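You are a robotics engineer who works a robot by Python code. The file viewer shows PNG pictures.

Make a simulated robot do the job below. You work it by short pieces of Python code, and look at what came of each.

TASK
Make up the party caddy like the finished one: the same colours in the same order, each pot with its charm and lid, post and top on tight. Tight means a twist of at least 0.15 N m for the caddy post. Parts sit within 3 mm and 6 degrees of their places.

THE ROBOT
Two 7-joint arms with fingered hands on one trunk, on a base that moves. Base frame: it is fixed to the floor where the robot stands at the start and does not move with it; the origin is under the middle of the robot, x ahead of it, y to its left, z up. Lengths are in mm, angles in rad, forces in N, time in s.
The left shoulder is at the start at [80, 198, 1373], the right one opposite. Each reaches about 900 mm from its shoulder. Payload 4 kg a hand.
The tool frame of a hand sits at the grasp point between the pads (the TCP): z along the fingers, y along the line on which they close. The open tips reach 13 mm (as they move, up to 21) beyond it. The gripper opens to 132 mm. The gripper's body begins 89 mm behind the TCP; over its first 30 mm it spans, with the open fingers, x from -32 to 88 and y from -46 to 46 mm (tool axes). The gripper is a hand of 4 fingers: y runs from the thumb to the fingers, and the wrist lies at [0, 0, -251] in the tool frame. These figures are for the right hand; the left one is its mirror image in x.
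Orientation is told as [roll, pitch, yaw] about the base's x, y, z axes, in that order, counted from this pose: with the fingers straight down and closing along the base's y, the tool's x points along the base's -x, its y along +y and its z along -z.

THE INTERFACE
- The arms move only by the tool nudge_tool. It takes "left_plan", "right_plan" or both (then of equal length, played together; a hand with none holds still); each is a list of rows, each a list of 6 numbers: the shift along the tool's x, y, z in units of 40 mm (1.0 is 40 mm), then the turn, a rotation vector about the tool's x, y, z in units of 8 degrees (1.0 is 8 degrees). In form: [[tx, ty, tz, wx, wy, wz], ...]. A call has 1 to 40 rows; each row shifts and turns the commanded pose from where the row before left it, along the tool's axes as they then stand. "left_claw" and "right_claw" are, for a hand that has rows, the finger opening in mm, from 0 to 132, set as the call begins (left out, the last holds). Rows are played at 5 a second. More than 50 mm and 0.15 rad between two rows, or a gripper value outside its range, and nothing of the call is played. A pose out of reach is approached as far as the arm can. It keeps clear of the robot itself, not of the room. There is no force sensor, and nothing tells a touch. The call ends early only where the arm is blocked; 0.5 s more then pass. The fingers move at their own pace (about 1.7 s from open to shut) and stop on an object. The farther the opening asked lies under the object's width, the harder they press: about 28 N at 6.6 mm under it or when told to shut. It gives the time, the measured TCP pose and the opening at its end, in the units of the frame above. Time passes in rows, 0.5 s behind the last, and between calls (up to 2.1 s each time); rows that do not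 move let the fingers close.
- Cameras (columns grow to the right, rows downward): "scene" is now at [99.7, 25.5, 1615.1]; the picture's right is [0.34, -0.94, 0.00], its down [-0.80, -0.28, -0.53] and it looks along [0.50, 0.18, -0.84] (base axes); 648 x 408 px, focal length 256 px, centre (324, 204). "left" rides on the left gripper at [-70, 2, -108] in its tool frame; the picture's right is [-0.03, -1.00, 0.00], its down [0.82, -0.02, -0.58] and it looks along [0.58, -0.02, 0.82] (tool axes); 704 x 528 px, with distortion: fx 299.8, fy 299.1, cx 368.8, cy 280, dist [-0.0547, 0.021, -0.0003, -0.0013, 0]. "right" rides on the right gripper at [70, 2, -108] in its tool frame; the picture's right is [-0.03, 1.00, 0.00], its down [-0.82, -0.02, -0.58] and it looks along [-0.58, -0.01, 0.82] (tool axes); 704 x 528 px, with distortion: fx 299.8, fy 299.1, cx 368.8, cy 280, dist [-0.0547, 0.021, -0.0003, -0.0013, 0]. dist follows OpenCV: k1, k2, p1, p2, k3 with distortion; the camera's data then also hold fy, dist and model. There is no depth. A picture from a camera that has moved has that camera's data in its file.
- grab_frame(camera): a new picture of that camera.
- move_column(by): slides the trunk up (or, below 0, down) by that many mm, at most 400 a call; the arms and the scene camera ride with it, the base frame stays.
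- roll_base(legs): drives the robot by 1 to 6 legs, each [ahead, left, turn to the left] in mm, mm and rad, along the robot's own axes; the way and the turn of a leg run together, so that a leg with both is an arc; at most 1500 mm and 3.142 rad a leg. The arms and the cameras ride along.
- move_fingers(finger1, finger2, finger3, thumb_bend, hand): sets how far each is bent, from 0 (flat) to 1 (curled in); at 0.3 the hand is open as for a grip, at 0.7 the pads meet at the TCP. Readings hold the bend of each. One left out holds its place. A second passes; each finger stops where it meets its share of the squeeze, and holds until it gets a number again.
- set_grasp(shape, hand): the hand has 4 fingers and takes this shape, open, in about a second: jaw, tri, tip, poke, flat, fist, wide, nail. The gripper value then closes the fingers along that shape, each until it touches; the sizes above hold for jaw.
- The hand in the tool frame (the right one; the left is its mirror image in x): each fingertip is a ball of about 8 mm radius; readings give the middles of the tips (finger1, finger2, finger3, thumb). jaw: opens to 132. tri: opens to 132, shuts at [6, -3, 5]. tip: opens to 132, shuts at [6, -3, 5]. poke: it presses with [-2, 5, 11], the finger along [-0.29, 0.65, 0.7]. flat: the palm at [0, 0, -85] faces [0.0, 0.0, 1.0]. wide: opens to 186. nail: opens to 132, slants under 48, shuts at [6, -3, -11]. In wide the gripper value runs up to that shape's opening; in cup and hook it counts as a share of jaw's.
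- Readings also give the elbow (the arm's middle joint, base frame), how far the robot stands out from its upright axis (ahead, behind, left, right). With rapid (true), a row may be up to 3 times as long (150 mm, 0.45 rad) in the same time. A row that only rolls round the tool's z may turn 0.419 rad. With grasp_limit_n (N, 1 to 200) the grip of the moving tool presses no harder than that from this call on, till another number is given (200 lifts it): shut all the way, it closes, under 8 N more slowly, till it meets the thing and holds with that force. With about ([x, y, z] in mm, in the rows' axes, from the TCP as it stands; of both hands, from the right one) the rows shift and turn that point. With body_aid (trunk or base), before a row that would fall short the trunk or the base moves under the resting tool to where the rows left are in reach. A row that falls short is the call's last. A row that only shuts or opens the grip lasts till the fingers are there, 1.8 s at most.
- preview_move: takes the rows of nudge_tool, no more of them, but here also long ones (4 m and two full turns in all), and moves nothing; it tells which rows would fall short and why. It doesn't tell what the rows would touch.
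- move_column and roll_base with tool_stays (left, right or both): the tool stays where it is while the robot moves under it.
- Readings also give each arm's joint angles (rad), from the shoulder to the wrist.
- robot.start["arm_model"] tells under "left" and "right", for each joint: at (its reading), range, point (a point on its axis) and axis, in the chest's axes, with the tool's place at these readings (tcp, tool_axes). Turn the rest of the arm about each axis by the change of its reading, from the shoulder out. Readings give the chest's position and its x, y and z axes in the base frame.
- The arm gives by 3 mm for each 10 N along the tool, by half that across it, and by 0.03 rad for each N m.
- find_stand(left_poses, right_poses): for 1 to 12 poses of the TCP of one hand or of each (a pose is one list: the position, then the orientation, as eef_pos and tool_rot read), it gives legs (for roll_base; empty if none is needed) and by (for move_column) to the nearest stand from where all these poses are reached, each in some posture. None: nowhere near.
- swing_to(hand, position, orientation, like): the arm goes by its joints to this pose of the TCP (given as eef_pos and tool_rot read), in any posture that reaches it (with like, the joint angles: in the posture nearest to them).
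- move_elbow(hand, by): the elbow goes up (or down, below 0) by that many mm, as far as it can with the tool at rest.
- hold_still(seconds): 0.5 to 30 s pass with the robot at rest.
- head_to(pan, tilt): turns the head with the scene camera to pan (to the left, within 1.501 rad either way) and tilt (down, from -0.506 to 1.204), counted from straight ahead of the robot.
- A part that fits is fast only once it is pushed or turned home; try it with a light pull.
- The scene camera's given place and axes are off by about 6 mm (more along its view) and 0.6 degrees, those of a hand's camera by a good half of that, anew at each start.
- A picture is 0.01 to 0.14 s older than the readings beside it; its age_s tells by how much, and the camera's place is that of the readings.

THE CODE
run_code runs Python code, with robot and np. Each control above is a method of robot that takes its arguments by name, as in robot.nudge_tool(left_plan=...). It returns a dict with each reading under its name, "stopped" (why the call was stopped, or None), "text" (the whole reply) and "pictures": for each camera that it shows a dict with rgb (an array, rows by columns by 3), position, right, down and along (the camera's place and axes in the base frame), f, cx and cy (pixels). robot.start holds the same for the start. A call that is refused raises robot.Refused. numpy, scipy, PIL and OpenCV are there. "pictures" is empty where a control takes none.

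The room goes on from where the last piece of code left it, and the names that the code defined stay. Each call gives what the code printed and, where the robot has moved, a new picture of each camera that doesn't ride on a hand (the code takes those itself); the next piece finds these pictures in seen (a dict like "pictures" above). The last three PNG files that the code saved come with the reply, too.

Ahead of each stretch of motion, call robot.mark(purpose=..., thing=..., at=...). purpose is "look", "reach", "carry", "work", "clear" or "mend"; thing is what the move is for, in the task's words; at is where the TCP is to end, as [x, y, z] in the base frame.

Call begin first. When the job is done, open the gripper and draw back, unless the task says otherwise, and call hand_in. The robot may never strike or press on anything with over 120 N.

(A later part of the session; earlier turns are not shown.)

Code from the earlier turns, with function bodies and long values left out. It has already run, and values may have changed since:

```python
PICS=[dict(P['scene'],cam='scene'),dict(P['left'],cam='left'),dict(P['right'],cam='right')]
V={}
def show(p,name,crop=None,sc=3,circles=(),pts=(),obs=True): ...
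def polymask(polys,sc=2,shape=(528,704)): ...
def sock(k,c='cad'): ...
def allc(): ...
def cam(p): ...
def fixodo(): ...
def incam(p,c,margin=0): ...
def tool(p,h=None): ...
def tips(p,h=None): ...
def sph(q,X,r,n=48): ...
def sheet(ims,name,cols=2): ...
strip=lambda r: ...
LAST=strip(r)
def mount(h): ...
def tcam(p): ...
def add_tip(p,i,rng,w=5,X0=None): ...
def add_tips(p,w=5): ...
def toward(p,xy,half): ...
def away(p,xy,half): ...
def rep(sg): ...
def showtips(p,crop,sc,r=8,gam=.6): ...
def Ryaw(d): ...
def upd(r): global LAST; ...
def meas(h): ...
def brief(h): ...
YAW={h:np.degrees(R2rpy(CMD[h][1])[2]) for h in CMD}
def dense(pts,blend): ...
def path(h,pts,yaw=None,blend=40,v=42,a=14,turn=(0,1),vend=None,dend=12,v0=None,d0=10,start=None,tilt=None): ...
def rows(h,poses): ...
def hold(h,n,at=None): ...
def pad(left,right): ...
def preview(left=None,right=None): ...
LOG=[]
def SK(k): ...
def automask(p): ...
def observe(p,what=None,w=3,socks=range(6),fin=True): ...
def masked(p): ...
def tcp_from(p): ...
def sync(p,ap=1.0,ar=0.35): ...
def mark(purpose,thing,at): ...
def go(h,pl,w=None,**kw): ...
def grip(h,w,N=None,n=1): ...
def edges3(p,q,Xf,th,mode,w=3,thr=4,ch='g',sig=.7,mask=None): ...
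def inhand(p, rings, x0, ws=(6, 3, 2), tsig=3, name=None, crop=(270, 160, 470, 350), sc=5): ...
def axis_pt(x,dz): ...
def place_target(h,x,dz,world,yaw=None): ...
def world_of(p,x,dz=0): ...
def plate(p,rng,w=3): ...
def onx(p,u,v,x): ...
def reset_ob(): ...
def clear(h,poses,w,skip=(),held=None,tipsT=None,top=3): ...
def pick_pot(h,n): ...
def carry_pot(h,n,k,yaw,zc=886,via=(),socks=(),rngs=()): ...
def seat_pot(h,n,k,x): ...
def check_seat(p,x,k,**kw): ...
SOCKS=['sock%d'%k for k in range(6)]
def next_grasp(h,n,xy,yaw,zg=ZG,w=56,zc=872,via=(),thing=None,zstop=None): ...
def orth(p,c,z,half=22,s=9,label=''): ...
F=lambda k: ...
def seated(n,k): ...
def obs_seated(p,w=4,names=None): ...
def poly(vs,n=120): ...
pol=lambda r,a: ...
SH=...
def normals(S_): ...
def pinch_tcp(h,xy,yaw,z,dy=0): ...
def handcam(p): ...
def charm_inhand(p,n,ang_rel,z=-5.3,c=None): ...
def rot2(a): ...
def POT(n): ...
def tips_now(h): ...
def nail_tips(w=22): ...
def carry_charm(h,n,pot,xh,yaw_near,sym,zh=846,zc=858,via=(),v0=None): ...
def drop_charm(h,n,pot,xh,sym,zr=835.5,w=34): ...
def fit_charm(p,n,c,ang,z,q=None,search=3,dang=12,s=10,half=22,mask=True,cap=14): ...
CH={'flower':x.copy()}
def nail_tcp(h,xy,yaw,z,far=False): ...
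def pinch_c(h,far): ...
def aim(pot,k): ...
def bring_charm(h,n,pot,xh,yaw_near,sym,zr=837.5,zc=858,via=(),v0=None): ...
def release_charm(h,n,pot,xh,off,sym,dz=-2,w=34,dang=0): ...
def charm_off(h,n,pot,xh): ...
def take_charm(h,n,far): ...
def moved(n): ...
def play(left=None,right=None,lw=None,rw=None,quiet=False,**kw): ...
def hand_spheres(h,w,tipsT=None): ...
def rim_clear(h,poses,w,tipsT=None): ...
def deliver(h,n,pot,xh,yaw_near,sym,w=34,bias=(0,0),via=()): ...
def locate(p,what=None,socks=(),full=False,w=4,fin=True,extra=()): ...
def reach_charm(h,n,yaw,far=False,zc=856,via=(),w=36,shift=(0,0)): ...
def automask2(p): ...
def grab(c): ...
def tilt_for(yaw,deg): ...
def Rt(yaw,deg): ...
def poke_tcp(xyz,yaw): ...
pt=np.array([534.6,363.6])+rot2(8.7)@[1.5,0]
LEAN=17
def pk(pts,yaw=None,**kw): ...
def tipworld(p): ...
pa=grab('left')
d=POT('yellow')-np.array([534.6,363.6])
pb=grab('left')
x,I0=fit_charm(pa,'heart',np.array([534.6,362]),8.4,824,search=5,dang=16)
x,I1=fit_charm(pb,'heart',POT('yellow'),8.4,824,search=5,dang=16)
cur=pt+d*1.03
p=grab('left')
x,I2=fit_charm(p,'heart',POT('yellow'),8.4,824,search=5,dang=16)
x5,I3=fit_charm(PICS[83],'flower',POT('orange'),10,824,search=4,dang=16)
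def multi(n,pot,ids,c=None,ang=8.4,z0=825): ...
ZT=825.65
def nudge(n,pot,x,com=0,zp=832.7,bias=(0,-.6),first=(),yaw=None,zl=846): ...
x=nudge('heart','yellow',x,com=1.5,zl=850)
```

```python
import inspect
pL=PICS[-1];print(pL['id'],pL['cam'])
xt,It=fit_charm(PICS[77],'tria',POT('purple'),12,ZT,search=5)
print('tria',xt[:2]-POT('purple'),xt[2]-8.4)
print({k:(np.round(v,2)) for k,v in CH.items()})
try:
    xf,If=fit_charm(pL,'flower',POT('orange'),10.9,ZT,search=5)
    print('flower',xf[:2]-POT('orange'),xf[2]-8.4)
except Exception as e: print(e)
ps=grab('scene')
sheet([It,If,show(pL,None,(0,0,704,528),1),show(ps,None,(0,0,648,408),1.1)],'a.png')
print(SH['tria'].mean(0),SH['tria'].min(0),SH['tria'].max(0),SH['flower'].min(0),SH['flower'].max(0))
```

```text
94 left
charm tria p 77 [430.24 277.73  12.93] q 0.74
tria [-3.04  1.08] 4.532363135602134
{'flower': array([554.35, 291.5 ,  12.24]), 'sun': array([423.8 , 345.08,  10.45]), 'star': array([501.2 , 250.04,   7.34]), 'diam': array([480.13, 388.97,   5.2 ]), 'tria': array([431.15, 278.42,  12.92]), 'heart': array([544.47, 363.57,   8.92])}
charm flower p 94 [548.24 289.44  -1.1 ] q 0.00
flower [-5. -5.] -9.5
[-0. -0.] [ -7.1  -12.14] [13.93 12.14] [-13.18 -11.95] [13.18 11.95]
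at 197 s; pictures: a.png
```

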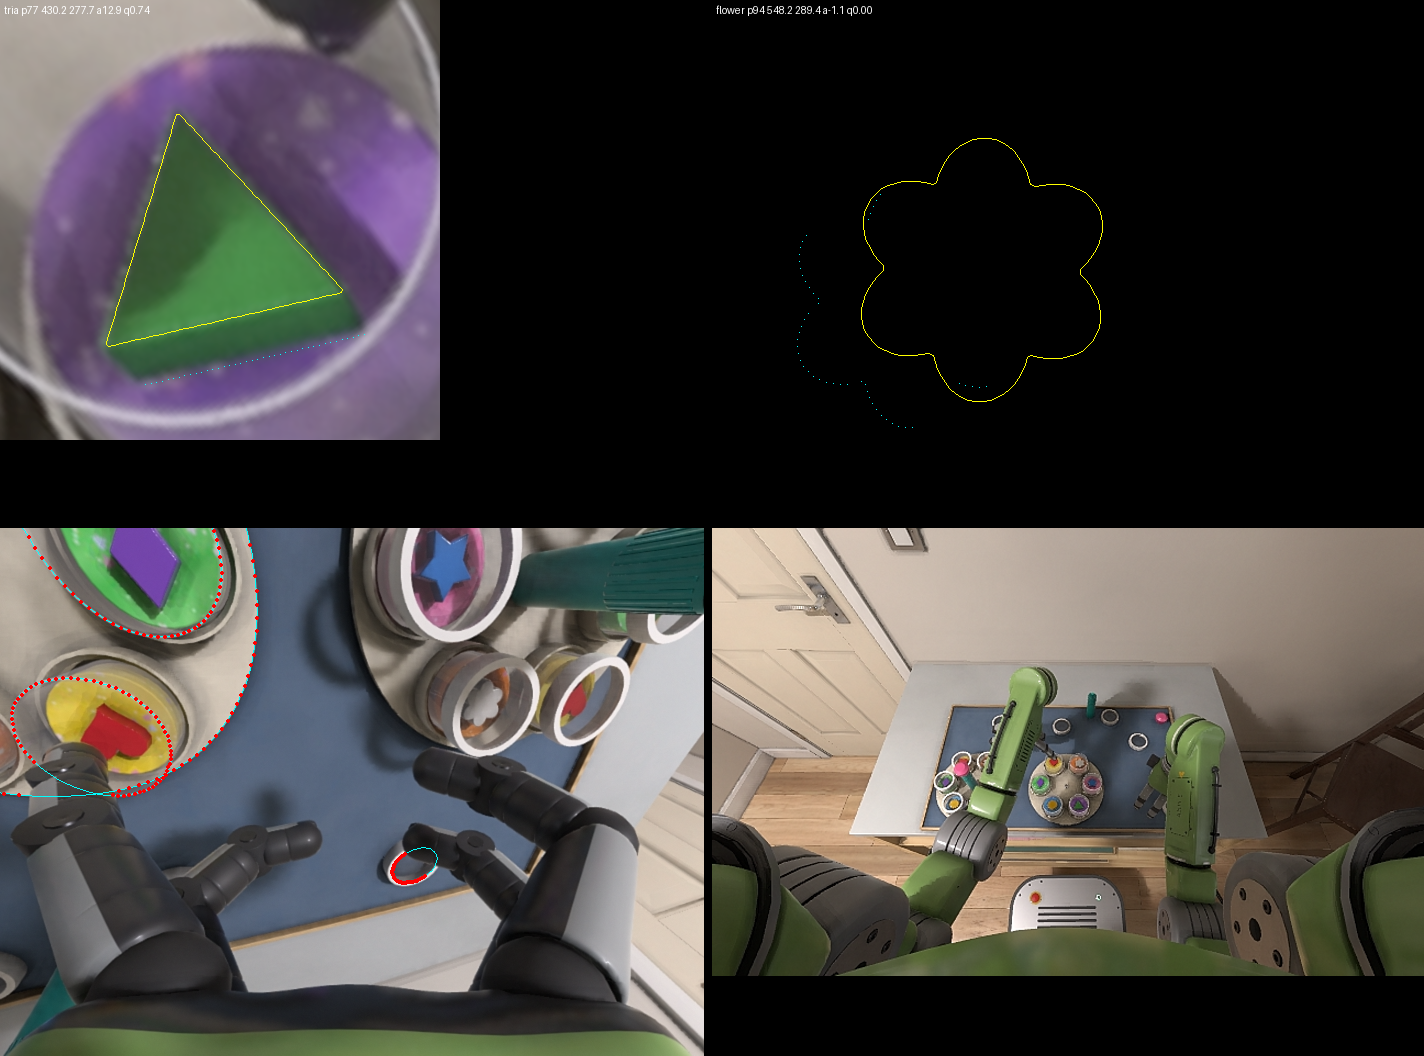

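```python
print(LAST['left_fingertips'])
TT=np.array(LAST['left_fingertips'])
for nm,pt in (('orange',POT('orange')+[.9,-3.6]),('purple',xt[:2])):
    for yaw in (-171.6,-200,-150):
        t=poke_tcp([*pt,832.7],yaw);R=Rt(yaw,LEAN)
        print(nm,yaw,t,[np.round(t+R@x,0).tolist() for x in TT])
pl=pk([[*(POT('orange')+[.9,-3.6]),850],[*xt[:2],850],[*xt[:2],832.7]])
print(robot.preview_move(left_plan=rows('left',pl))['text'][:300])
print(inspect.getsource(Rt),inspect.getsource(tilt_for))
```

```text
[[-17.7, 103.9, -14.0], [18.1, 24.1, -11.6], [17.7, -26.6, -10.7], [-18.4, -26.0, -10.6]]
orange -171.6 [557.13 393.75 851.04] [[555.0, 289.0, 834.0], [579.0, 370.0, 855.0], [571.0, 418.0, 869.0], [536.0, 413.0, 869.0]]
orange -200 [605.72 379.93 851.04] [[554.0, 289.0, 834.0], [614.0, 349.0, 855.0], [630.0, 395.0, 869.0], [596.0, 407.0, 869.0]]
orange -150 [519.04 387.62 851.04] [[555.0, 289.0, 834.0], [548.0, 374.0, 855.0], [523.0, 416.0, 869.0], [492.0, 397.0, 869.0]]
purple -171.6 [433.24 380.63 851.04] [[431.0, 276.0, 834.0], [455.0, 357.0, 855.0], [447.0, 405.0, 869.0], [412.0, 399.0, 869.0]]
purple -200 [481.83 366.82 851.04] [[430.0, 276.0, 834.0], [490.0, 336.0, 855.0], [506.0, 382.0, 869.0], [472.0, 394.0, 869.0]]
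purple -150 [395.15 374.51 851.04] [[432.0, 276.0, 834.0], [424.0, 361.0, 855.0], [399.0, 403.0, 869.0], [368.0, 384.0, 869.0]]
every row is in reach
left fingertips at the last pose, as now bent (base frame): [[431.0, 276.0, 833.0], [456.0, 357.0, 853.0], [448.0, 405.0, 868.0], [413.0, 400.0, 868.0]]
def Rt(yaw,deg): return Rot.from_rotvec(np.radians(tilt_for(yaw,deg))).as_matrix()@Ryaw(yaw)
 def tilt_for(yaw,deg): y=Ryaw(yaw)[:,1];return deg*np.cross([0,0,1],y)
at 197 s; pictures: scene
```

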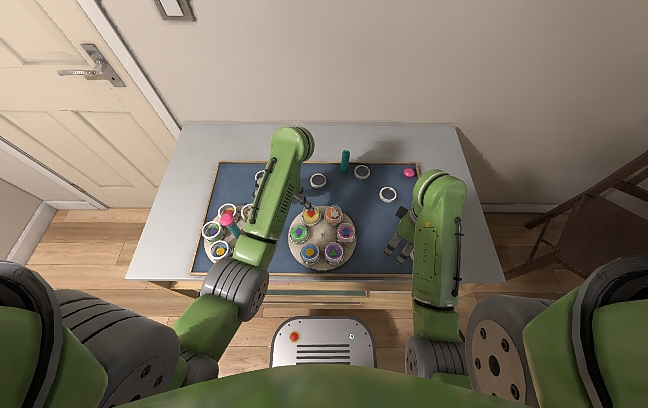

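```python
xf=np.r_[POT('orange')+[0.9,-3.6],10.9]
x2=nudge('flower','orange',xf,com=0,zl=850)
```

```text
left t=199.3 pos [558.  393.9 850.2] err [ 0.87  0.15 -0.84] rpy [ -17.07   -0.06 -171.83] rerr [ 0.07  0.07 -0.23] w 114.5 q [-0.48 -0.03  0.9   1.    1.76  2.64  0.84] chest z 1282.1
   tips [[-17.7, 103.9, -14.0], [18.1, 24.1, -11.6], [17.7, -26.6, -10.7], [-18.4, -26.0, -10.6]]
pic 96 corr [-0.57 -0.61 -1.04 -1.19  0.48 -1.41] +- [0.15 0.12 0.1 ] n 263 med|r| 0.14
tip [554.54 288.58 833.67] [554.14 290.84]
left t=200.2 pos [556.5 396.6 849.7] err [ 0.27 -0.15 -1.34] rpy [ -16.67   -0.11 -171.77] rerr [-0.34  0.07 -0.17] w 115.4 q [-0.48 -0.04  0.91  1.    1.76  2.64  0.83] chest z 1282.1
   tips [[-18.1, 104.9, -13.7], [18.1, 24.1, -11.6], [17.7, -26.6, -10.7], [-18.4, -26.0, -10.6]]
pic 97 corr [-0.84 -0.29 -0.33 -1.27 -2.25 -1.32] +- [0.12 0.12 0.08] n 274 med|r| 0.12
tip [553.62 290.6  833.14] [553.24 293.84]
left t=201.8 pos [556.5 396.6 865.6] err [ 0.27 -0.15 -2.74] rpy [ -17.02    0.06 -171.72] rerr [ 0.02 -0.05 -0.12] w 114.5 q [-0.48 -0.07  1.01  0.93  1.74  2.65  0.82] chest z 1285.9
   tips [[-18.6, 103.7, -13.5], [18.1, 24.1, -11.6], [17.7, -26.6, -10.7], [-18.4, -26.0, -10.6]]
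pic 98 corr [-0.34 -0.82 -0.43 -0.18 -0.86 -1.  ] +- [0.17 0.14 0.11] n 270 med|r| 0.12
charm flower p 98 [553.38 292.12  11.4 ] q 0.78
NOW [ 0.14 -2.32] 3.002172997069316
at 202 s; pictures: scene, l.png
```

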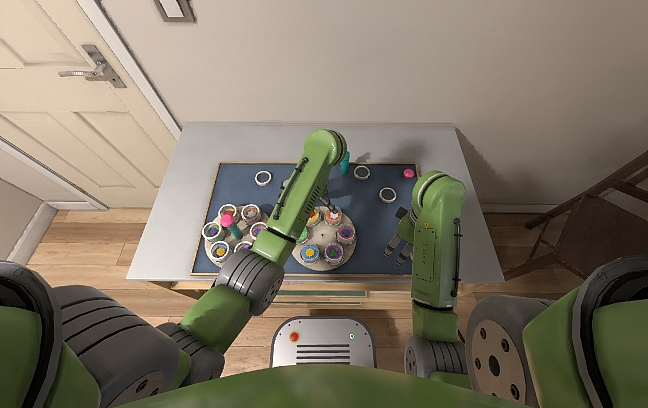

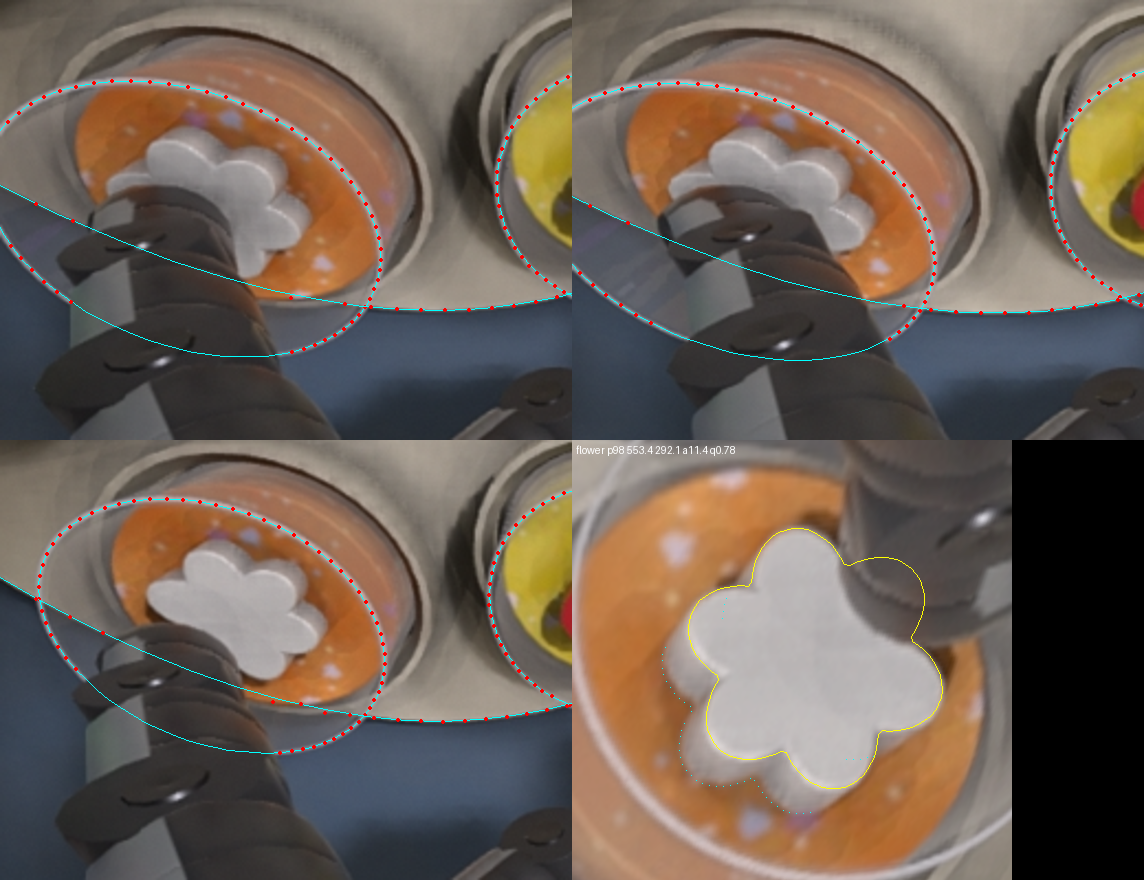

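```python
def nudge2(n,pot,x,com=0,zp=832.7,bias=(0,0),off=(0,0),zl=850,zs=850,yaw=None):
    pt=x[:2]+rot2(x[2])@[com,0]+np.array(off);d=POT(pot)-x[:2]+np.array(bias)
    mark('mend',n+' charm: slide it to the middle of its pot',poke_tcp([*(pt+d),zp],YAW['left'] if yaw is None else yaw))
    go('left',pk([[*pt,zs],[*pt,zp]],yaw,blend=[(20,8)],turn=(0,-15),v=30,a=9,vend=3,dend=6),quiet=True)
    pa=grab('left');locate(pa,extra=obs_seated(pa));print('tip',tipworld(pa),pt)
    go('left',pk([[*(pt+d),zp]],v=2.5,a=3),quiet=True)
    pb=grab('left');locate(pb,extra=obs_seated(pb));print('tip',tipworld(pb),pt+d)
    xb,Ib=fit_charm(pb,n,POT(pot),x[2],ZT,search=5,dang=8);print('under finger',xb[:2]-POT(pot),xb[2]-8.4)
    sheet([show(q_,None,(0,130,260,330),2.2,obs=False) for q_ in(pa,pb)]+[Ib],'l.png');return pt+d,xb
e_,xb=nudge2('flower','orange',x2,bias=(0,1.2),off=(0,1.2),zs=846)
```

```text
pic 99 corr [-0.09 -1.4  -0.86 -0.71 -0.06 -0.06] +- [0.12 0.12 0.08] n 276 med|r| 0.13
tip [553.35 291.29 833.82] [553.38 293.32]
pic 100 corr [-0.13 -0.61 -0.35 -0.9   0.84 -0.27] +- [0.13 0.12 0.09] n 266 med|r| 0.13
tip [553.   294.28 834.21] [553.24 296.84]
charm flower p 100 [552.76 295.72  10.42] q 0.73
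under finger [-0.48  1.29] 2.021240541701962
at 204 s; pictures: scene, l.png
```

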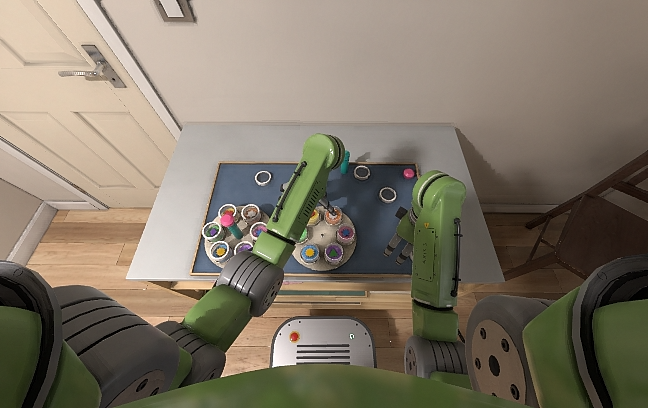

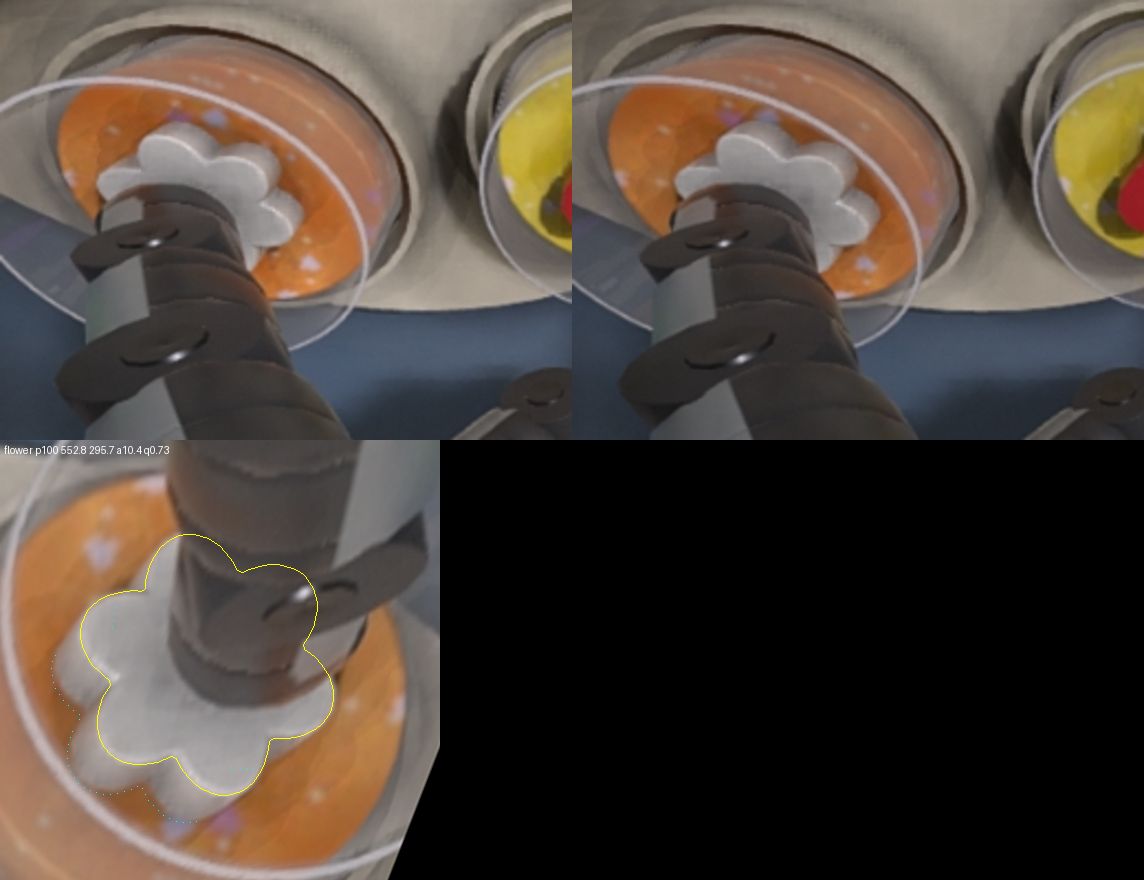

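```python
CH['flower']=xb
pt=xt[:2]+[0,2.0];d=POT('purple')-xt[:2]+[0.2,0]
mark('mend','triangle charm: slide it to the middle of its pot',poke_tcp([*(pt+d),832.7],YAW['left']))
pl=pk([[*e_,852],[*pt,852],[*pt,838]],blend=[(7,25),(25,7)],v=35,a=10,v0=2.5,d0=3,vend=5,dend=5)
go('left',pl)
pa=grab('left');locate(pa,extra=obs_seated(pa));print('tip',tipworld(pa),pt)
xb,Ib=fit_charm(pa,'tria',POT('purple'),xt[2],ZT,search=5,dang=8);print('under finger',xb[:2]-POT('purple'),xb[2]-8.4)
sheet([show(pa,None,(0,130,260,330),2.2),Ib],'l.png')
```

```text
left t=205.8 pos [432.9 383.2 854.7] err [-0.34  0.57 -1.64] rpy [ -17.02    0.   -171.72] rerr [ 0.02  0.   -0.12] w 114.2 q [-0.63 -0.58  1.24  1.24  1.61  2.82  0.82] chest z 1285.8
   tips [[-17.9, 103.3, -13.7], [18.1, 24.1, -11.6], [17.7, -26.6, -10.7], [-18.4, -26.0, -10.6]]
pic 101 corr [-0.13 -0.98  0.74  1.21 -1.92 -1.64] +- [0.14 0.12 0.1 ] n 310 med|r| 0.12
tip [430.3  278.63 839.13] [430.24 279.73]
charm tria p 101 [430.16 278.4   13.81] q 0.79
under finger [-3.12  1.76] 5.41099599996077
at 206 s; pictures: scene, l.png
```

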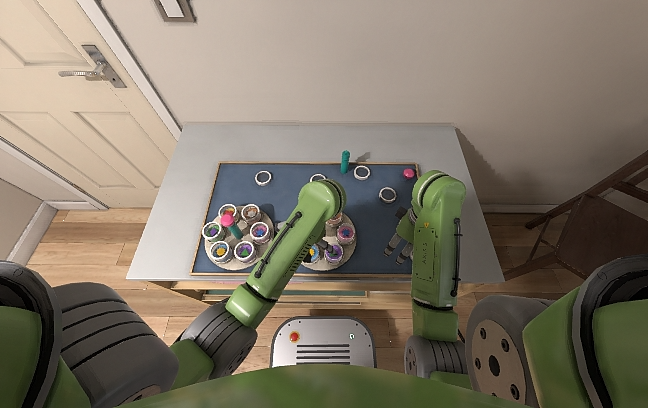

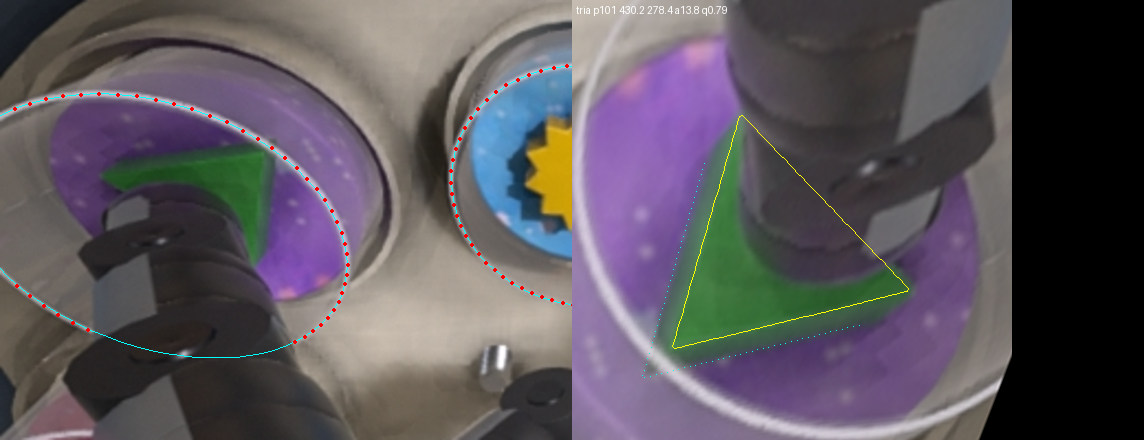

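```python
go('left',pk([[*pt,832.2]],v=4,a=3,vend=2,dend=3),quiet=True)
pa=grab('left');locate(pa,extra=obs_seated(pa));print('tip',tipworld(pa),pt)
xa,Ia=fit_charm(pa,'tria',POT('purple'),xt[2],ZT,search=5,dang=8);print('under finger',xa[:2]-POT('purple'),xa[2]-8.4)
d=POT('purple')-np.mean([xa[:2],xb[:2],xt[:2]],0);d=d*1.1;print(d)
go('left',pk([[*(pt+d),832.2]],yaw=-175.8,v=2.5,a=3))
pb=grab('left');locate(pb,extra=obs_seated(pb));print('tip',tipworld(pb),pt+d)
xb,Ib=fit_charm(pb,'tria',POT('purple'),xt[2],ZT,search=5,dang=8);print('under finger',xb[:2]-POT('purple'),xb[2]-8.4)
sheet([show(q_,None,(0,130,260,330),2.2,obs=False) for q_ in(pa,pb)]+[Ia,Ib],'l.png')
```

```text
pic 102 corr [ 0.23 -0.57 -0.19  0.48  0.16 -0.77] +- [0.14 0.11 0.1 ] n 292 med|r| 0.09
tip [430.89 275.76 833.58] [430.24 279.73]
charm tria p 102 [430.61 277.25  14.55] q 0.76
under finger [-2.67  0.61] 6.146296667335468
[ 3.24 -1.27]
left t=208.4 pos [444.4 381.4 850.7] err [0.4  0.53 0.16] rpy [ -16.67    0.06 -175.84] rerr [-0.32 -0.08 -0.04] w 114.7 q [-0.63 -0.55  1.2   1.22  1.72  2.69  0.87] chest z 1288.9
   tips [[-17.6, 103.7, -12.7], [18.1, 24.1, -11.6], [17.7, -26.6, -10.7], [-18.4, -26.0, -10.6]]
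pic 103 corr [ 0.01 -0.33 -1.75 -0.06 -0.96 -1.66] +- [0.17 0.12 0.11] n 346 med|r| 0.13
tip [434.   276.46 833.51] [433.48 278.46]
charm tria p 103 [433.38 276.93  11.43] q 0.77
under finger [0.1  0.28] 3.0327354436961738
at 208 s; pictures: scene, l.png
```

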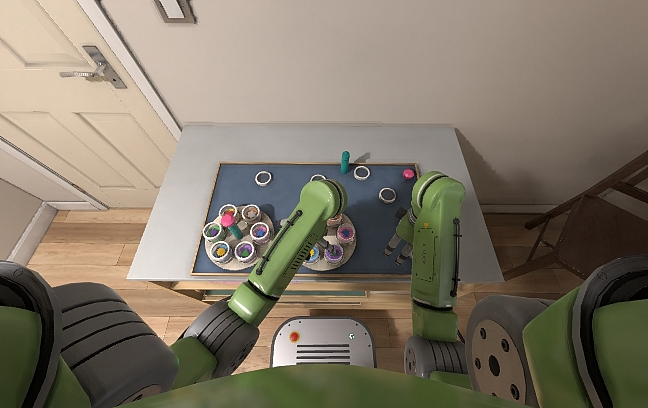

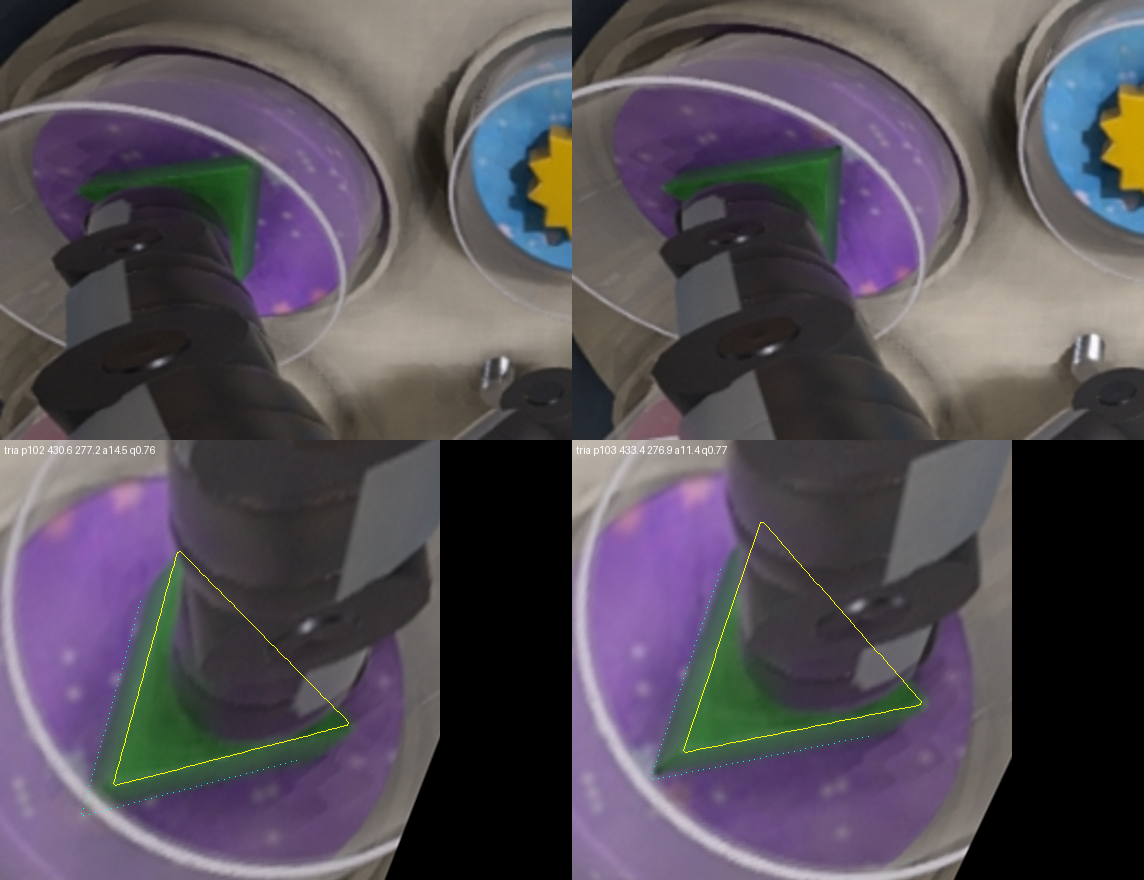

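```python
CH['tria']=xb;e_=pt+d
def pv(h,pl):
    # coarse preview, at most 40 rows
    k=max(1,int(np.ceil(len(pl)/40)));pp=pl[k-1::k]
    if pp[-1] is not pl[-1]: pp=pp[:39]+[pl[-1]]
    rr=robot.preview_move(**{h+'_plan':rows(h,pp)});t=rr['text']
    return 'ok' if 'every row is in reach' in t else t.split('fingertips')[0][:330]
for yaw in (75,82,90,98,-63,-70,-80,8.4):
    pl=path('right',[[*V['lidA'],856],[*V['lidA'],801.3]],yaw,blend=20,turn=(0,-40))
    print('A',yaw,pv('right',pl),'| rim',rim_clear('right',(pl[-1][0],pl[-1][1]),54))
for lid,y1,pot,y2 in (('lidB',8.4,'pink',8.4),('lidB',8.4,'purple',8.4),('lidB',8.4,'purple',-51.6),('lidC',8.4,'blue',8.4),('lidC',68.4,'blue',68.4),('lidC',8.4,'yellow',8.4),('lidC',8.4,'yellow',-51.6),('lidD',68.4,'orange',68.4),('lidD',68.4,'yellow',68.4),('lidB',68.4,'pink',68.4),('lidB',68.4,'purple',68.4)):
    pl=path('right',[[*V[lid],862],[*V[lid],801.3]],y1,blend=20,turn=(0,-40))
    c=clear('right',(pl[-1][0],pl[-1][1]),60,skip=[lid]),rim_clear('right',(pl[-1][0],pl[-1][1]),60)
    pl+=path('right',[[*V[lid],864],[*POT(pot),864],[*POT(pot),838]],y2,blend=20,start=pl[-1])
    print(lid,y1,pot,y2,pv('right',pl),c,clear('right',(pl[-1][0],pl[-1][1]),54,skip=[pot]+list(SOCKS)))
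```

```text
A 75 ok | rim 1.4
A 82 ok | rim 4.6
A 90 ok | rim 5.4
A 98 ok | rim 7.0
A -63 ok | rim 3.8
A -70 ok | rim 5.0
A -80 ok | rim 6.7
A 8.4 ok | rim -4.6
lidB 8.4 pink 8.4 right hand would fall short: row 19, 20 (row 19: the arm would meet the other arm; short by 10.0 mm and 0.0 rad; the last pose is in reach with the trunk moved by 50.0 mm; with body_aid the robot looks for a place from which the rows are in reach)
right  ([('lidA', 44.5), ('lidC', 57.9), ('plate', 108.6)], 8.5) [('orange', 8.1), ('purple', 9.9), ('plate', 29.0)]
lidB 8.4 purple 8.4 right hand would fall short: row 19, 20, 21 (row 19: the arm would meet the other arm; short by 20.0 mm and 0.0 rad; no clear posture reaches the last pose from here; it does with the base 100.0 mm ahead and 0.0 to the left; it does with the tool turned by [0.262, 0.035, 0.0] rad about the base axes; with body_aid the robot look ([('lidA', 44.5), ('lidC', 57.9), ('plate', 108.6)], 8.5) [('blue', 1.7), ('pink', 9.0), ('plate', 29.0)]
lidB 8.4 purple -51.6 right hand would fall short: row 19, 20, 21, 22 (row 19: the arm would meet the other arm; short by 16.0 mm and 0.052 rad; no clear posture reaches the last pose from here; it does with the base 100.0 mm ahead and 0.0 to the left; it does with the tool turned by [0.262, -0.035, 0.0] rad about the base axes; with body_aid the rob ([('lidA', 44.5), ('lidC', 57.9), ('plate', 108.6)], 8.5) [('blue', 8.4), ('pink', 9.8), ('plate', 29.0)]
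lidC 8.4 blue 8.4 right hand would fall short: row 19, 20, 21, 22, 23 (row 19: the arm would meet the other arm; short by 21.0 mm and 0.0 rad; no clear posture reaches the last pose from here; it does with the base -71.0 mm ahead and -71.0 to the left and the trunk moved by -150.0; it does with the tool turned by [0.314, 0.419, 0.0] rad about the ([('knob', 42.9), ('lidD', 45.7), ('lidB', 57.7)], 54.9) [('purple', 1.9), ('green', 9.4), ('plate', 29.0)]
lidC 68.4 blue 68.4 right hand would fall short: row 17, 18, 19, 20, 21 (row 17: the arm would meet the other arm; short by 25.0 mm and 0.0 rad; no clear posture reaches the last pose from here; it does with the base 0.0 mm ahead and -100.0 to the left and the trunk moved by -150.0; it does with the tool turned by [0.489, -0.192, 0.0] rad about the ([('knob', 34.0), ('lidB', 50.1), ('lidD', 61.7)], 63.6) [('purple', 8.6), ('green', 9.3), ('plate', 29.0)]
lidC 8.4 yellow 8.4 right hand would fall short: row 19, 20 (row 19: the arm would meet the other arm; short by 35.0 mm and 0.0 rad; no clear posture reaches the last pose from here; it does with the base 0.0 mm ahead and 100.0 to the left; it does with the tool turned by [0.157, 0.209, 0.0] rad about the base axes; with body_aid the robot looks fo ([('knob', 42.9), ('lidD', 45.7), ('lidB', 57.7)], 54.9) [('orange', 2.2), ('green', 10.3), ('plate', 29.0)]
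lidC 8.4 yellow -51.6 right hand would fall short: row 20, 21 (row 20: the arm would meet the other arm; short by 39.0 mm and 0.122 rad; no clear posture reaches the last pose from here; it does with the base 0.0 mm ahead and 100.0 to the left; it does with the tool turned by [0.209, 0.157, 0.0] rad about the base axes; with body_aid the robot looks  ([('knob', 42.9), ('lidD', 45.7), ('lidB', 57.7)], 54.9) [('green', 8.9), ('orange', 9.0), ('plate', 29.0)]
lidD 68.4 orange 68.4 right hand would fall short: row 19 (row 19: the arm would meet the other arm; short by 19.0 mm and 0.0 rad; the last pose is in reach with the trunk moved by 50.0 mm; with body_aid the robot looks for a place from which the rows are in reach)
right  ([('post', 16.2), ('lidC', 61.9), ('lidE', 78.1)], -8.2) [('yellow', 8.6), ('pink', 9.8), ('plate', 29.0)]
lidD 68.4 yellow 68.4 right hand would fall short: row 19, 20 (row 19: the arm would meet the other arm; short by 39.0 mm and 0.0 rad; no clear posture reaches the last pose from here; it does with the base 0.0 mm ahead and 100.0 to the left; it does with the tool turned by [0.244, 0.105, 0.0] rad about the base axes; with body_aid the robot looks fo ([('post', 16.2), ('lidC', 61.9), ('lidE', 78.1)], -8.2) [('green', 2.2), ('orange', 10.3), ('plate', 29.0)]
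lidB 68.4 pink 68.4 right hand would fall short: row 14, 15 (row 14: the arm would meet the other arm; short by 14.0 mm and 0.0 rad; the last pose is in reach with the trunk moved by 50.0 mm; with body_aid the robot looks for a place from which the rows are in reach)
right  ([('lidA', 19.5), ('lidC', 49.7), ('knob', 112.8)], 15.0) [('purple', 2.9), ('orange', 9.3), ('plate', 29.0)]
lidB 68.4 purple 68.4 right hand would fall short: row 14, 15, 16, 17 (row 14: the arm would meet the other arm; short by 23.0 mm and 0.0 rad; no clear posture reaches the last pose from here; it does with the base 100.0 mm ahead and 0.0 to the left; it does with the tool turned by [0.244, 0.105, 0.0] rad about the base axes; with body_aid the robot  ([('lidA', 19.5), ('lidC', 49.7), ('knob', 112.8)], 15.0) [('pink', 2.2), ('blue', 8.4), ('plate', 29.0)]
at 208 s; pictures: scene
```

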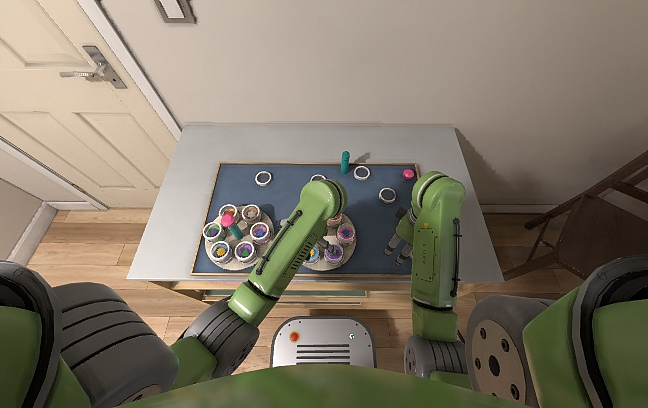

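```python
mark('clear','triangle charm',poke_tcp([*e_,868],YAW['left']))
go('left',pk([[*e_,868]],v=16,a=6,v0=2,d0=3))
p=grab('left');locate(p,extra=obs_seated(p))
xb,Ib=fit_charm(p,'tria',POT('purple'),11,ZT,search=4,dang=8);print('tria',xb[:2]-POT('purple'),xb[2]-8.4);CH['tria']=xb
xs,Is=fit_charm(p,'sun',POT('blue'),10,ZT,search=4,dang=8);print('sun',xs[:2]-POT('blue'),xs[2]-8.4)
mark('reach','lids',[*V['lidA'],801.3])
upd(robot.set_grasp(shape='jaw',hand='right'));upd(robot.set_grasp(shape='jaw',hand='left'))
brief('left');brief('right')
sheet([Ib,Is],'l.png')
for h,lid,ys in(('right','lidD',np.arange(60,131,10)),('right','lidA',(85,90,95,98.4)),('left','lidE',(-231.6,-171.6)),('left','lidF',(-171.6,-231.6))):
    for y in ys:
        ps=(np.r_[V[lid],801.3],Ryaw(y))
        print(lid,y,[(w,rim_clear(h,ps,w),clear(h,ps,w,skip=[lid],top=1)[0]) for w in (46,50,54)])
```

```text
left t=210.1 pos [444.9 381.5 885.9] err [ 0.9   0.63 -0.44] rpy [ -17.13    0.17 -175.67] rerr [ 0.14 -0.16  0.13] w 114.9 q [-0.63 -0.63  1.41  1.13  1.61  2.8   0.76] chest z 1289.0
   tips [[-17.6, 103.7, -12.7], [18.1, 24.1, -11.6], [17.7, -26.6, -10.7], [-18.4, -26.0, -10.6]]
pic 104 corr [-1.01 -1.09 -0.66  0.22  0.29 -1.82] +- [0.23 0.18 0.13] n 342 med|r| 0.14
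charm tria p 104 [434.2  272.06  10.58] q 0.88
tria [ 0.92 -4.58] 2.1799107339448067
charm sun p 104 [422.66 345.12   8.99] q 0.87
sun [-0.16  0.1 ] 0.5892937565901395
left t=211.9 pos [444.9 381.5 885.7] err [ 0.9   0.63 -0.64] rpy [ -17.13    0.17 -175.67] rerr [ 0.14 -0.16  0.13] w 124.5 q [-0.63 -0.63  1.41  1.13  1.61  2.8   0.76] chest z 1289.0
   tips [[-17.7, 72.6, 4.4], [18.6, 73.8, 5.6], [19.0, -73.9, 5.5], [-19.3, -72.4, 6.4]]
right t=211.9 pos [485.7  88.1 856. ] err [-0.8 -1.3 -0.7] rpy [-0.23 -0.06 61.54] rerr [ 0.04 -0.05  0.09] w 131.0 q [ 0.11 -0.71  1.09  1.6   2.06  2.61 -0.53] chest z 1289.0
   tips [[18.3, 73.7, 5.2], [-18.3, 74.2, 5.5], [-18.5, -73.5, 4.7], [18.8, -73.9, 5.1]]
lidD 60 [(46, -4.0, ('post', 13.9)), (50, -5.4, ('post', 13.9)), (54, -6.9, ('post', 13.9))]
lidD 70 [(46, -4.6, ('post', 16.7)), (50, -6.3, ('post', 16.7)), (54, -7.9, ('post', 16.7))]
lidD 80 [(46, -4.1, ('post', 19.1)), (50, -5.9, ('post', 19.1)), (54, -7.6, ('post', 19.1))]
lidD 90 [(46, -3.3, ('post', 19.1)), (50, -4.3, ('post', 19.1)), (54, -6.1, ('post', 19.1))]
lidD 100 [(46, -2.3, ('post', 17.0)), (50, -3.2, ('post', 17.0)), (54, -4.4, ('post', 17.0))]
lidD 110 [(46, -3.6, ('post', 14.1)), (50, -4.9, ('post', 14.1)), (54, -6.7, ('post', 14.1))]
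lidD 120 [(46, -4.4, ('post', 7.9)), (50, -6.1, ('post', 7.9)), (54, -7.8, ('post', 7.9))]
lidD 130 [(46, -4.5, ('post', 2.1)), (50, -6.1, ('post', 2.1)), (54, -7.7, ('post', 2.1))]
lidA 85 [(46, 7.0, ('lidB', 17.6)), (50, 5.9, ('lidB', 16.7)), (54, 4.8, ('lidB', 15.8))]
lidA 90 [(46, 7.7, ('lidB', 17.6)), (50, 6.5, ('lidB', 16.6)), (54, 5.4, ('lidB', 15.6))]
lidA 95 [(46, 8.7, ('lidB', 18.2)), (50, 7.5, ('lidB', 17.2)), (54, 6.3, ('lidB', 16.1))]
lidA 98.4 [(46, 9.6, ('lidB', 19.0)), (50, 8.3, ('lidB', 17.9)), (54, 7.1, ('lidB', 16.8))]
lidE -231.6 [(46, 26.5, ('plate', 47.0)), (50, 25.4, ('plate', 45.9)), (54, 24.3, ('plate', 44.7))]
lidE -171.6 [(46, 53.7, ('post', 29.1)), (50, 53.7, ('post', 28.5)), (54, 53.7, ('post', 27.8))]
lidF -171.6 [(46, 41.5, ('fin5', 69.6)), (50, 41.5, ('fin5', 69.6)), (54, 41.5, ('fin5', 69.6))]
lidF -231.6 [(46, 15.7, ('finplate', 65.8)), (50, 14.8, ('finplate', 64.9)), (54, 13.9, ('finplate', 64.0))]
at 212 s; pictures: scene, l.png
```

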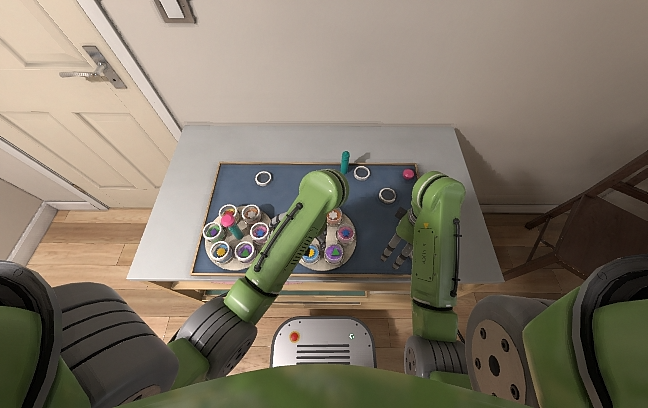

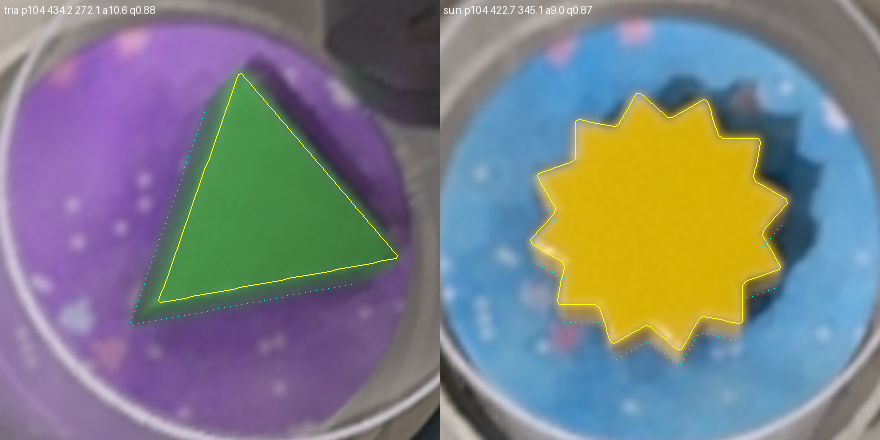

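```python
p=grab('left');locate(p,extra=obs_seated(p))
ims=[]
for n,pot in(('tria','purple'),('flower','orange'),('star','pink'),('heart','yellow'),('diam','green')):
    x,I=fit_charm(p,n,POT(pot),9,ZT,search=5,dang=8);print('   ',n,x[:2]-POT(pot),x[2]-8.4);ims.append(I)
ims.append(show(p,None,(0,0,704,528),.62,obs=False))
sheet(ims,'l.png',3)
print([k for k in LAST])
for L,_ in LOG[-12:]:
    print(L['time_s'],{k:v for k,v in L.items() if 'bend' in k and 'left' in k},L['left_fingertips'][0],np.degrees(L['left_tool_rot']),L['left_joint angles'])
print({k:v for k,v in LAST.items() if 'bend' in k})
```

```text
pic 105 corr [-1.2  -1.33 -0.59  0.42  0.77 -2.23] +- [0.18 0.17 0.13] n 387 med|r| 0.11
charm tria p 105 [434.27 272.11  10.56] q 0.88
    tria [ 0.99 -4.53] 2.1551714758135727
charm flower p 105 [553.36 295.76  11.19] q 0.43
    flower [0.13 1.32] 2.7879102320093185
charm star p 105 [499.87 249.53  10.08] q 0.40
    star [ 0.28 -0.1 ] 1.6783363015979251
charm heart p 105 [544.73 363.78   8.65] q 0.75
    heart [ 0.42 -0.1 ] 0.25065898120637975
charm diam p 105 [479.43 389.42   9.51] q 0.74
    diam [1.45 0.23] 1.1114847085496304
['stopped', 'time_s', 'left_eef_pos', 'left_tool_rot', 'left_width', 'left_shape', 'left_bend', 'left_fingertips', 'left_joint angles', 'left_elbow', 'right_eef_pos', 'right_tool_rot', 'right_width', 'right_shape', 'right_bend', 'right_fingertips', 'right_joint angles', 'right_elbow', 'trunk travel left (down, up)', 'robot x, y, heading', 'stands out', 'chest position', 'chest axes', 'head pan, tilt']
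194.0 {'left_bend': [0.0, 0.64, 0.64, 0.4]} [-17.8, 103.7, -12.7] [ -17.02    0.06 -171.83] [-0.314, -0.164, 0.99, 1.066, 1.789, 2.578, 0.714]
195.1 {'left_bend': [0.02, 0.64, 0.64, 0.4]} [-18.3, 102.3, -10.9] [ -16.84    0.   -171.72] [-0.328, -0.154, 0.983, 1.065, 1.791, 2.581, 0.726]
197.1 {'left_bend': [0.0, 0.64, 0.64, 0.4]} [-17.7, 103.9, -14.0] [ -16.96    0.06 -171.66] [-0.328, -0.171, 1.058, 1.03, 1.735, 2.637, 0.67]
199.3 {'left_bend': [0.0, 0.64, 0.64, 0.4]} [-17.7, 103.9, -14.0] [ -17.07   -0.06 -171.83] [-0.483, -0.03, 0.904, 0.998, 1.756, 2.641, 0.838]
200.2 {'left_bend': [0.0, 0.64, 0.64, 0.4]} [-18.1, 104.9, -13.7] [ -16.67   -0.11 -171.77] [-0.476, -0.037, 0.908, 1.004, 1.758, 2.641, 0.833]
201.8 {'left_bend': [0.0, 0.64, 0.64, 0.4]} [-18.6, 103.7, -13.5] [ -17.02    0.06 -171.72] [-0.48, -0.068, 1.012, 0.934, 1.74, 2.655, 0.819]
202.9 {'left_bend': [0.0, 0.64, 0.64, 0.4]} [-18.6, 103.7, -13.5] [ -17.02    0.   -171.83] [-0.48, -0.045, 0.932, 0.97, 1.789, 2.601, 0.869]
203.7 {'left_bend': [0.0, 0.64, 0.64, 0.4]} [-18.6, 103.7, -13.5] [ -16.96    0.17 -171.72] [-0.473, -0.054, 0.937, 0.974, 1.789, 2.601, 0.864]
205.8 {'left_bend': [0.0, 0.64, 0.64, 0.4]} [-17.9, 103.3, -13.7] [ -17.02    0.   -171.72] [-0.632, -0.583, 1.236, 1.237, 1.614, 2.817, 0.824]
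206.9 {'left_bend': [0.0, 0.64, 0.64, 0.4]} [-17.7, 105.3, -14.7] [ -16.79   -0.06 -171.83] [-0.63, -0.581, 1.223, 1.225, 1.695, 2.735, 0.906]
208.4 {'left_bend': [0.0, 0.64, 0.64, 0.4]} [-17.6, 103.7, -12.7] [ -16.67    0.06 -175.84] [-0.628, -0.55, 1.204, 1.222, 1.721, 2.695, 0.866]
210.1 {'left_bend': [0.0, 0.64, 0.64, 0.4]} [-17.6, 103.7, -12.7] [ -17.13    0.17 -175.67] [-0.632, -0.628, 1.407, 1.129, 1.614, 2.8, 0.764]
{'left_bend': [0.3, 0.3, 0.3, 0.33], 'right_bend': [0.3, 0.3, 0.3, 0.3]}
at 212 s; pictures: l.png
```

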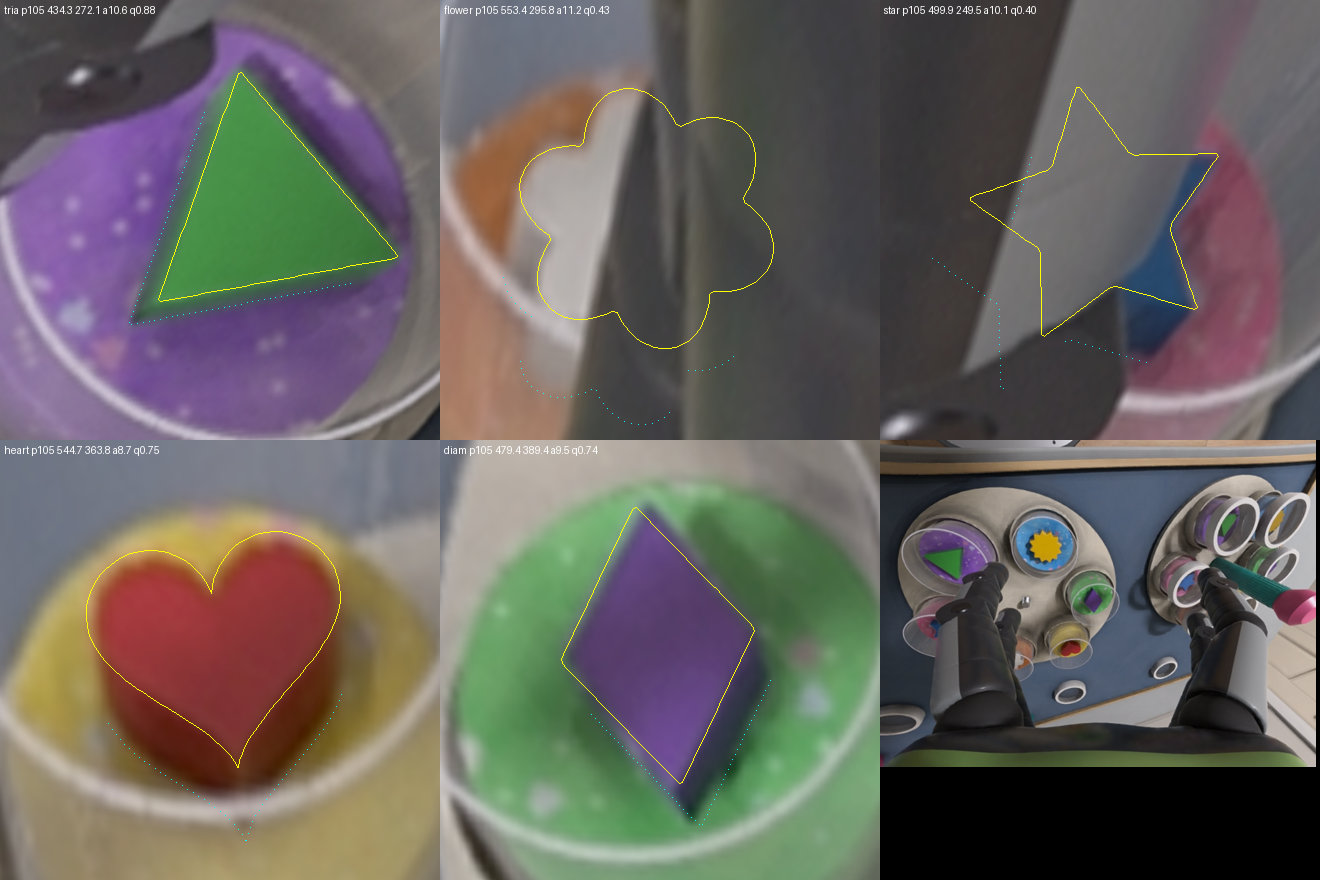

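```python
xt=np.array([434.23,272.08,10.57])
LEAN=5;TIP=np.array([-18,73.5,4.8])
pt=xt[:2].copy();d=POT('purple')-xt[:2]
mark('mend','triangle charm: slide it to the middle of its pot',poke_tcp([*(pt+d),833],-171.6))
upd(robot.move_fingers(finger2=0,hand='left'));print(LAST['left_fingertips'],LAST['left_bend'])
TT=np.array(LAST['left_fingertips']);TIP=TT[0].copy()
pl=pk([[*pt,856],[*pt,838]],-171.6,blend=[(20,12)],turn=(0,-12),v=20,a=7,vend=5,dend=6)
for p_,R_,_ in pl: print(np.round(TT@R_.T+p_,0).tolist())
go('left',pl)
pa=grab('left');locate(pa,extra=obs_seated(pa));print('tip',tipworld(pa),pt)
xb,Ib=fit_charm(pa,'tria',POT('purple'),xt[2],ZT,search=6,dang=8);print('under finger',xb[:2]-POT('purple'),xb[2]-8.4)
sheet([show(pa,None,(0,0,704,528),1),Ib],'l.png')
```

```text
[[-17.6, 74.3, 4.8], [18.1, 103.0, -12.9], [19.0, -73.9, 5.5], [-17.9, -73.8, 4.7]] [0.3, 0.0, 0.3, 0.26]
[[432.0, 305.0, 859.0], [470.0, 276.0, 868.0], [457.0, 450.0, 899.0], [420.0, 447.0, 900.0]]
[[432.0, 294.0, 857.0], [471.0, 266.0, 868.0], [454.0, 442.0, 889.0], [418.0, 438.0, 890.0]]
[[434.0, 279.0, 855.0], [473.0, 254.0, 869.0], [451.0, 430.0, 873.0], [414.0, 425.0, 874.0]]
[[434.0, 273.0, 848.0], [474.0, 248.0, 863.0], [449.0, 424.0, 860.0], [412.0, 418.0, 861.0]]
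[[434.0, 272.0, 842.0], [474.0, 247.0, 857.0], [449.0, 424.0, 854.0], [412.0, 418.0, 855.0]]
[[434.0, 272.0, 838.0], [474.0, 247.0, 853.0], [449.0, 424.0, 850.0], [412.0, 418.0, 851.0]]
left t=214.4 pos [440.9 345.3 847.9] err [ 0.01 -2.16 -1.36] rpy [  -5.16    0.23 -171.77] rerr [ 0.19 -0.2  -0.17] w 132.8 q [-0.59 -0.49  1.02  1.44  1.91  2.7   0.96] chest z 1289.0
   tips [[-17.6, 74.3, 4.8], [17.8, 103.8, -12.8], [19.0, -73.9, 5.5], [-17.9, -73.8, 4.7]]
pic 106 corr [ 0.84 -0.98 -0.83  0.59  0.93 -2.97] +- [0.16 0.12 0.1 ] n 451 med|r| 0.12
tip [434.1  271.38 838.05] [434.23 272.08]
charm tria p 106 [434.13 272.16  11.18] q 0.74
under finger [ 0.85 -4.48] 2.775450386959717
at 214 s; pictures: scene, l.png
```

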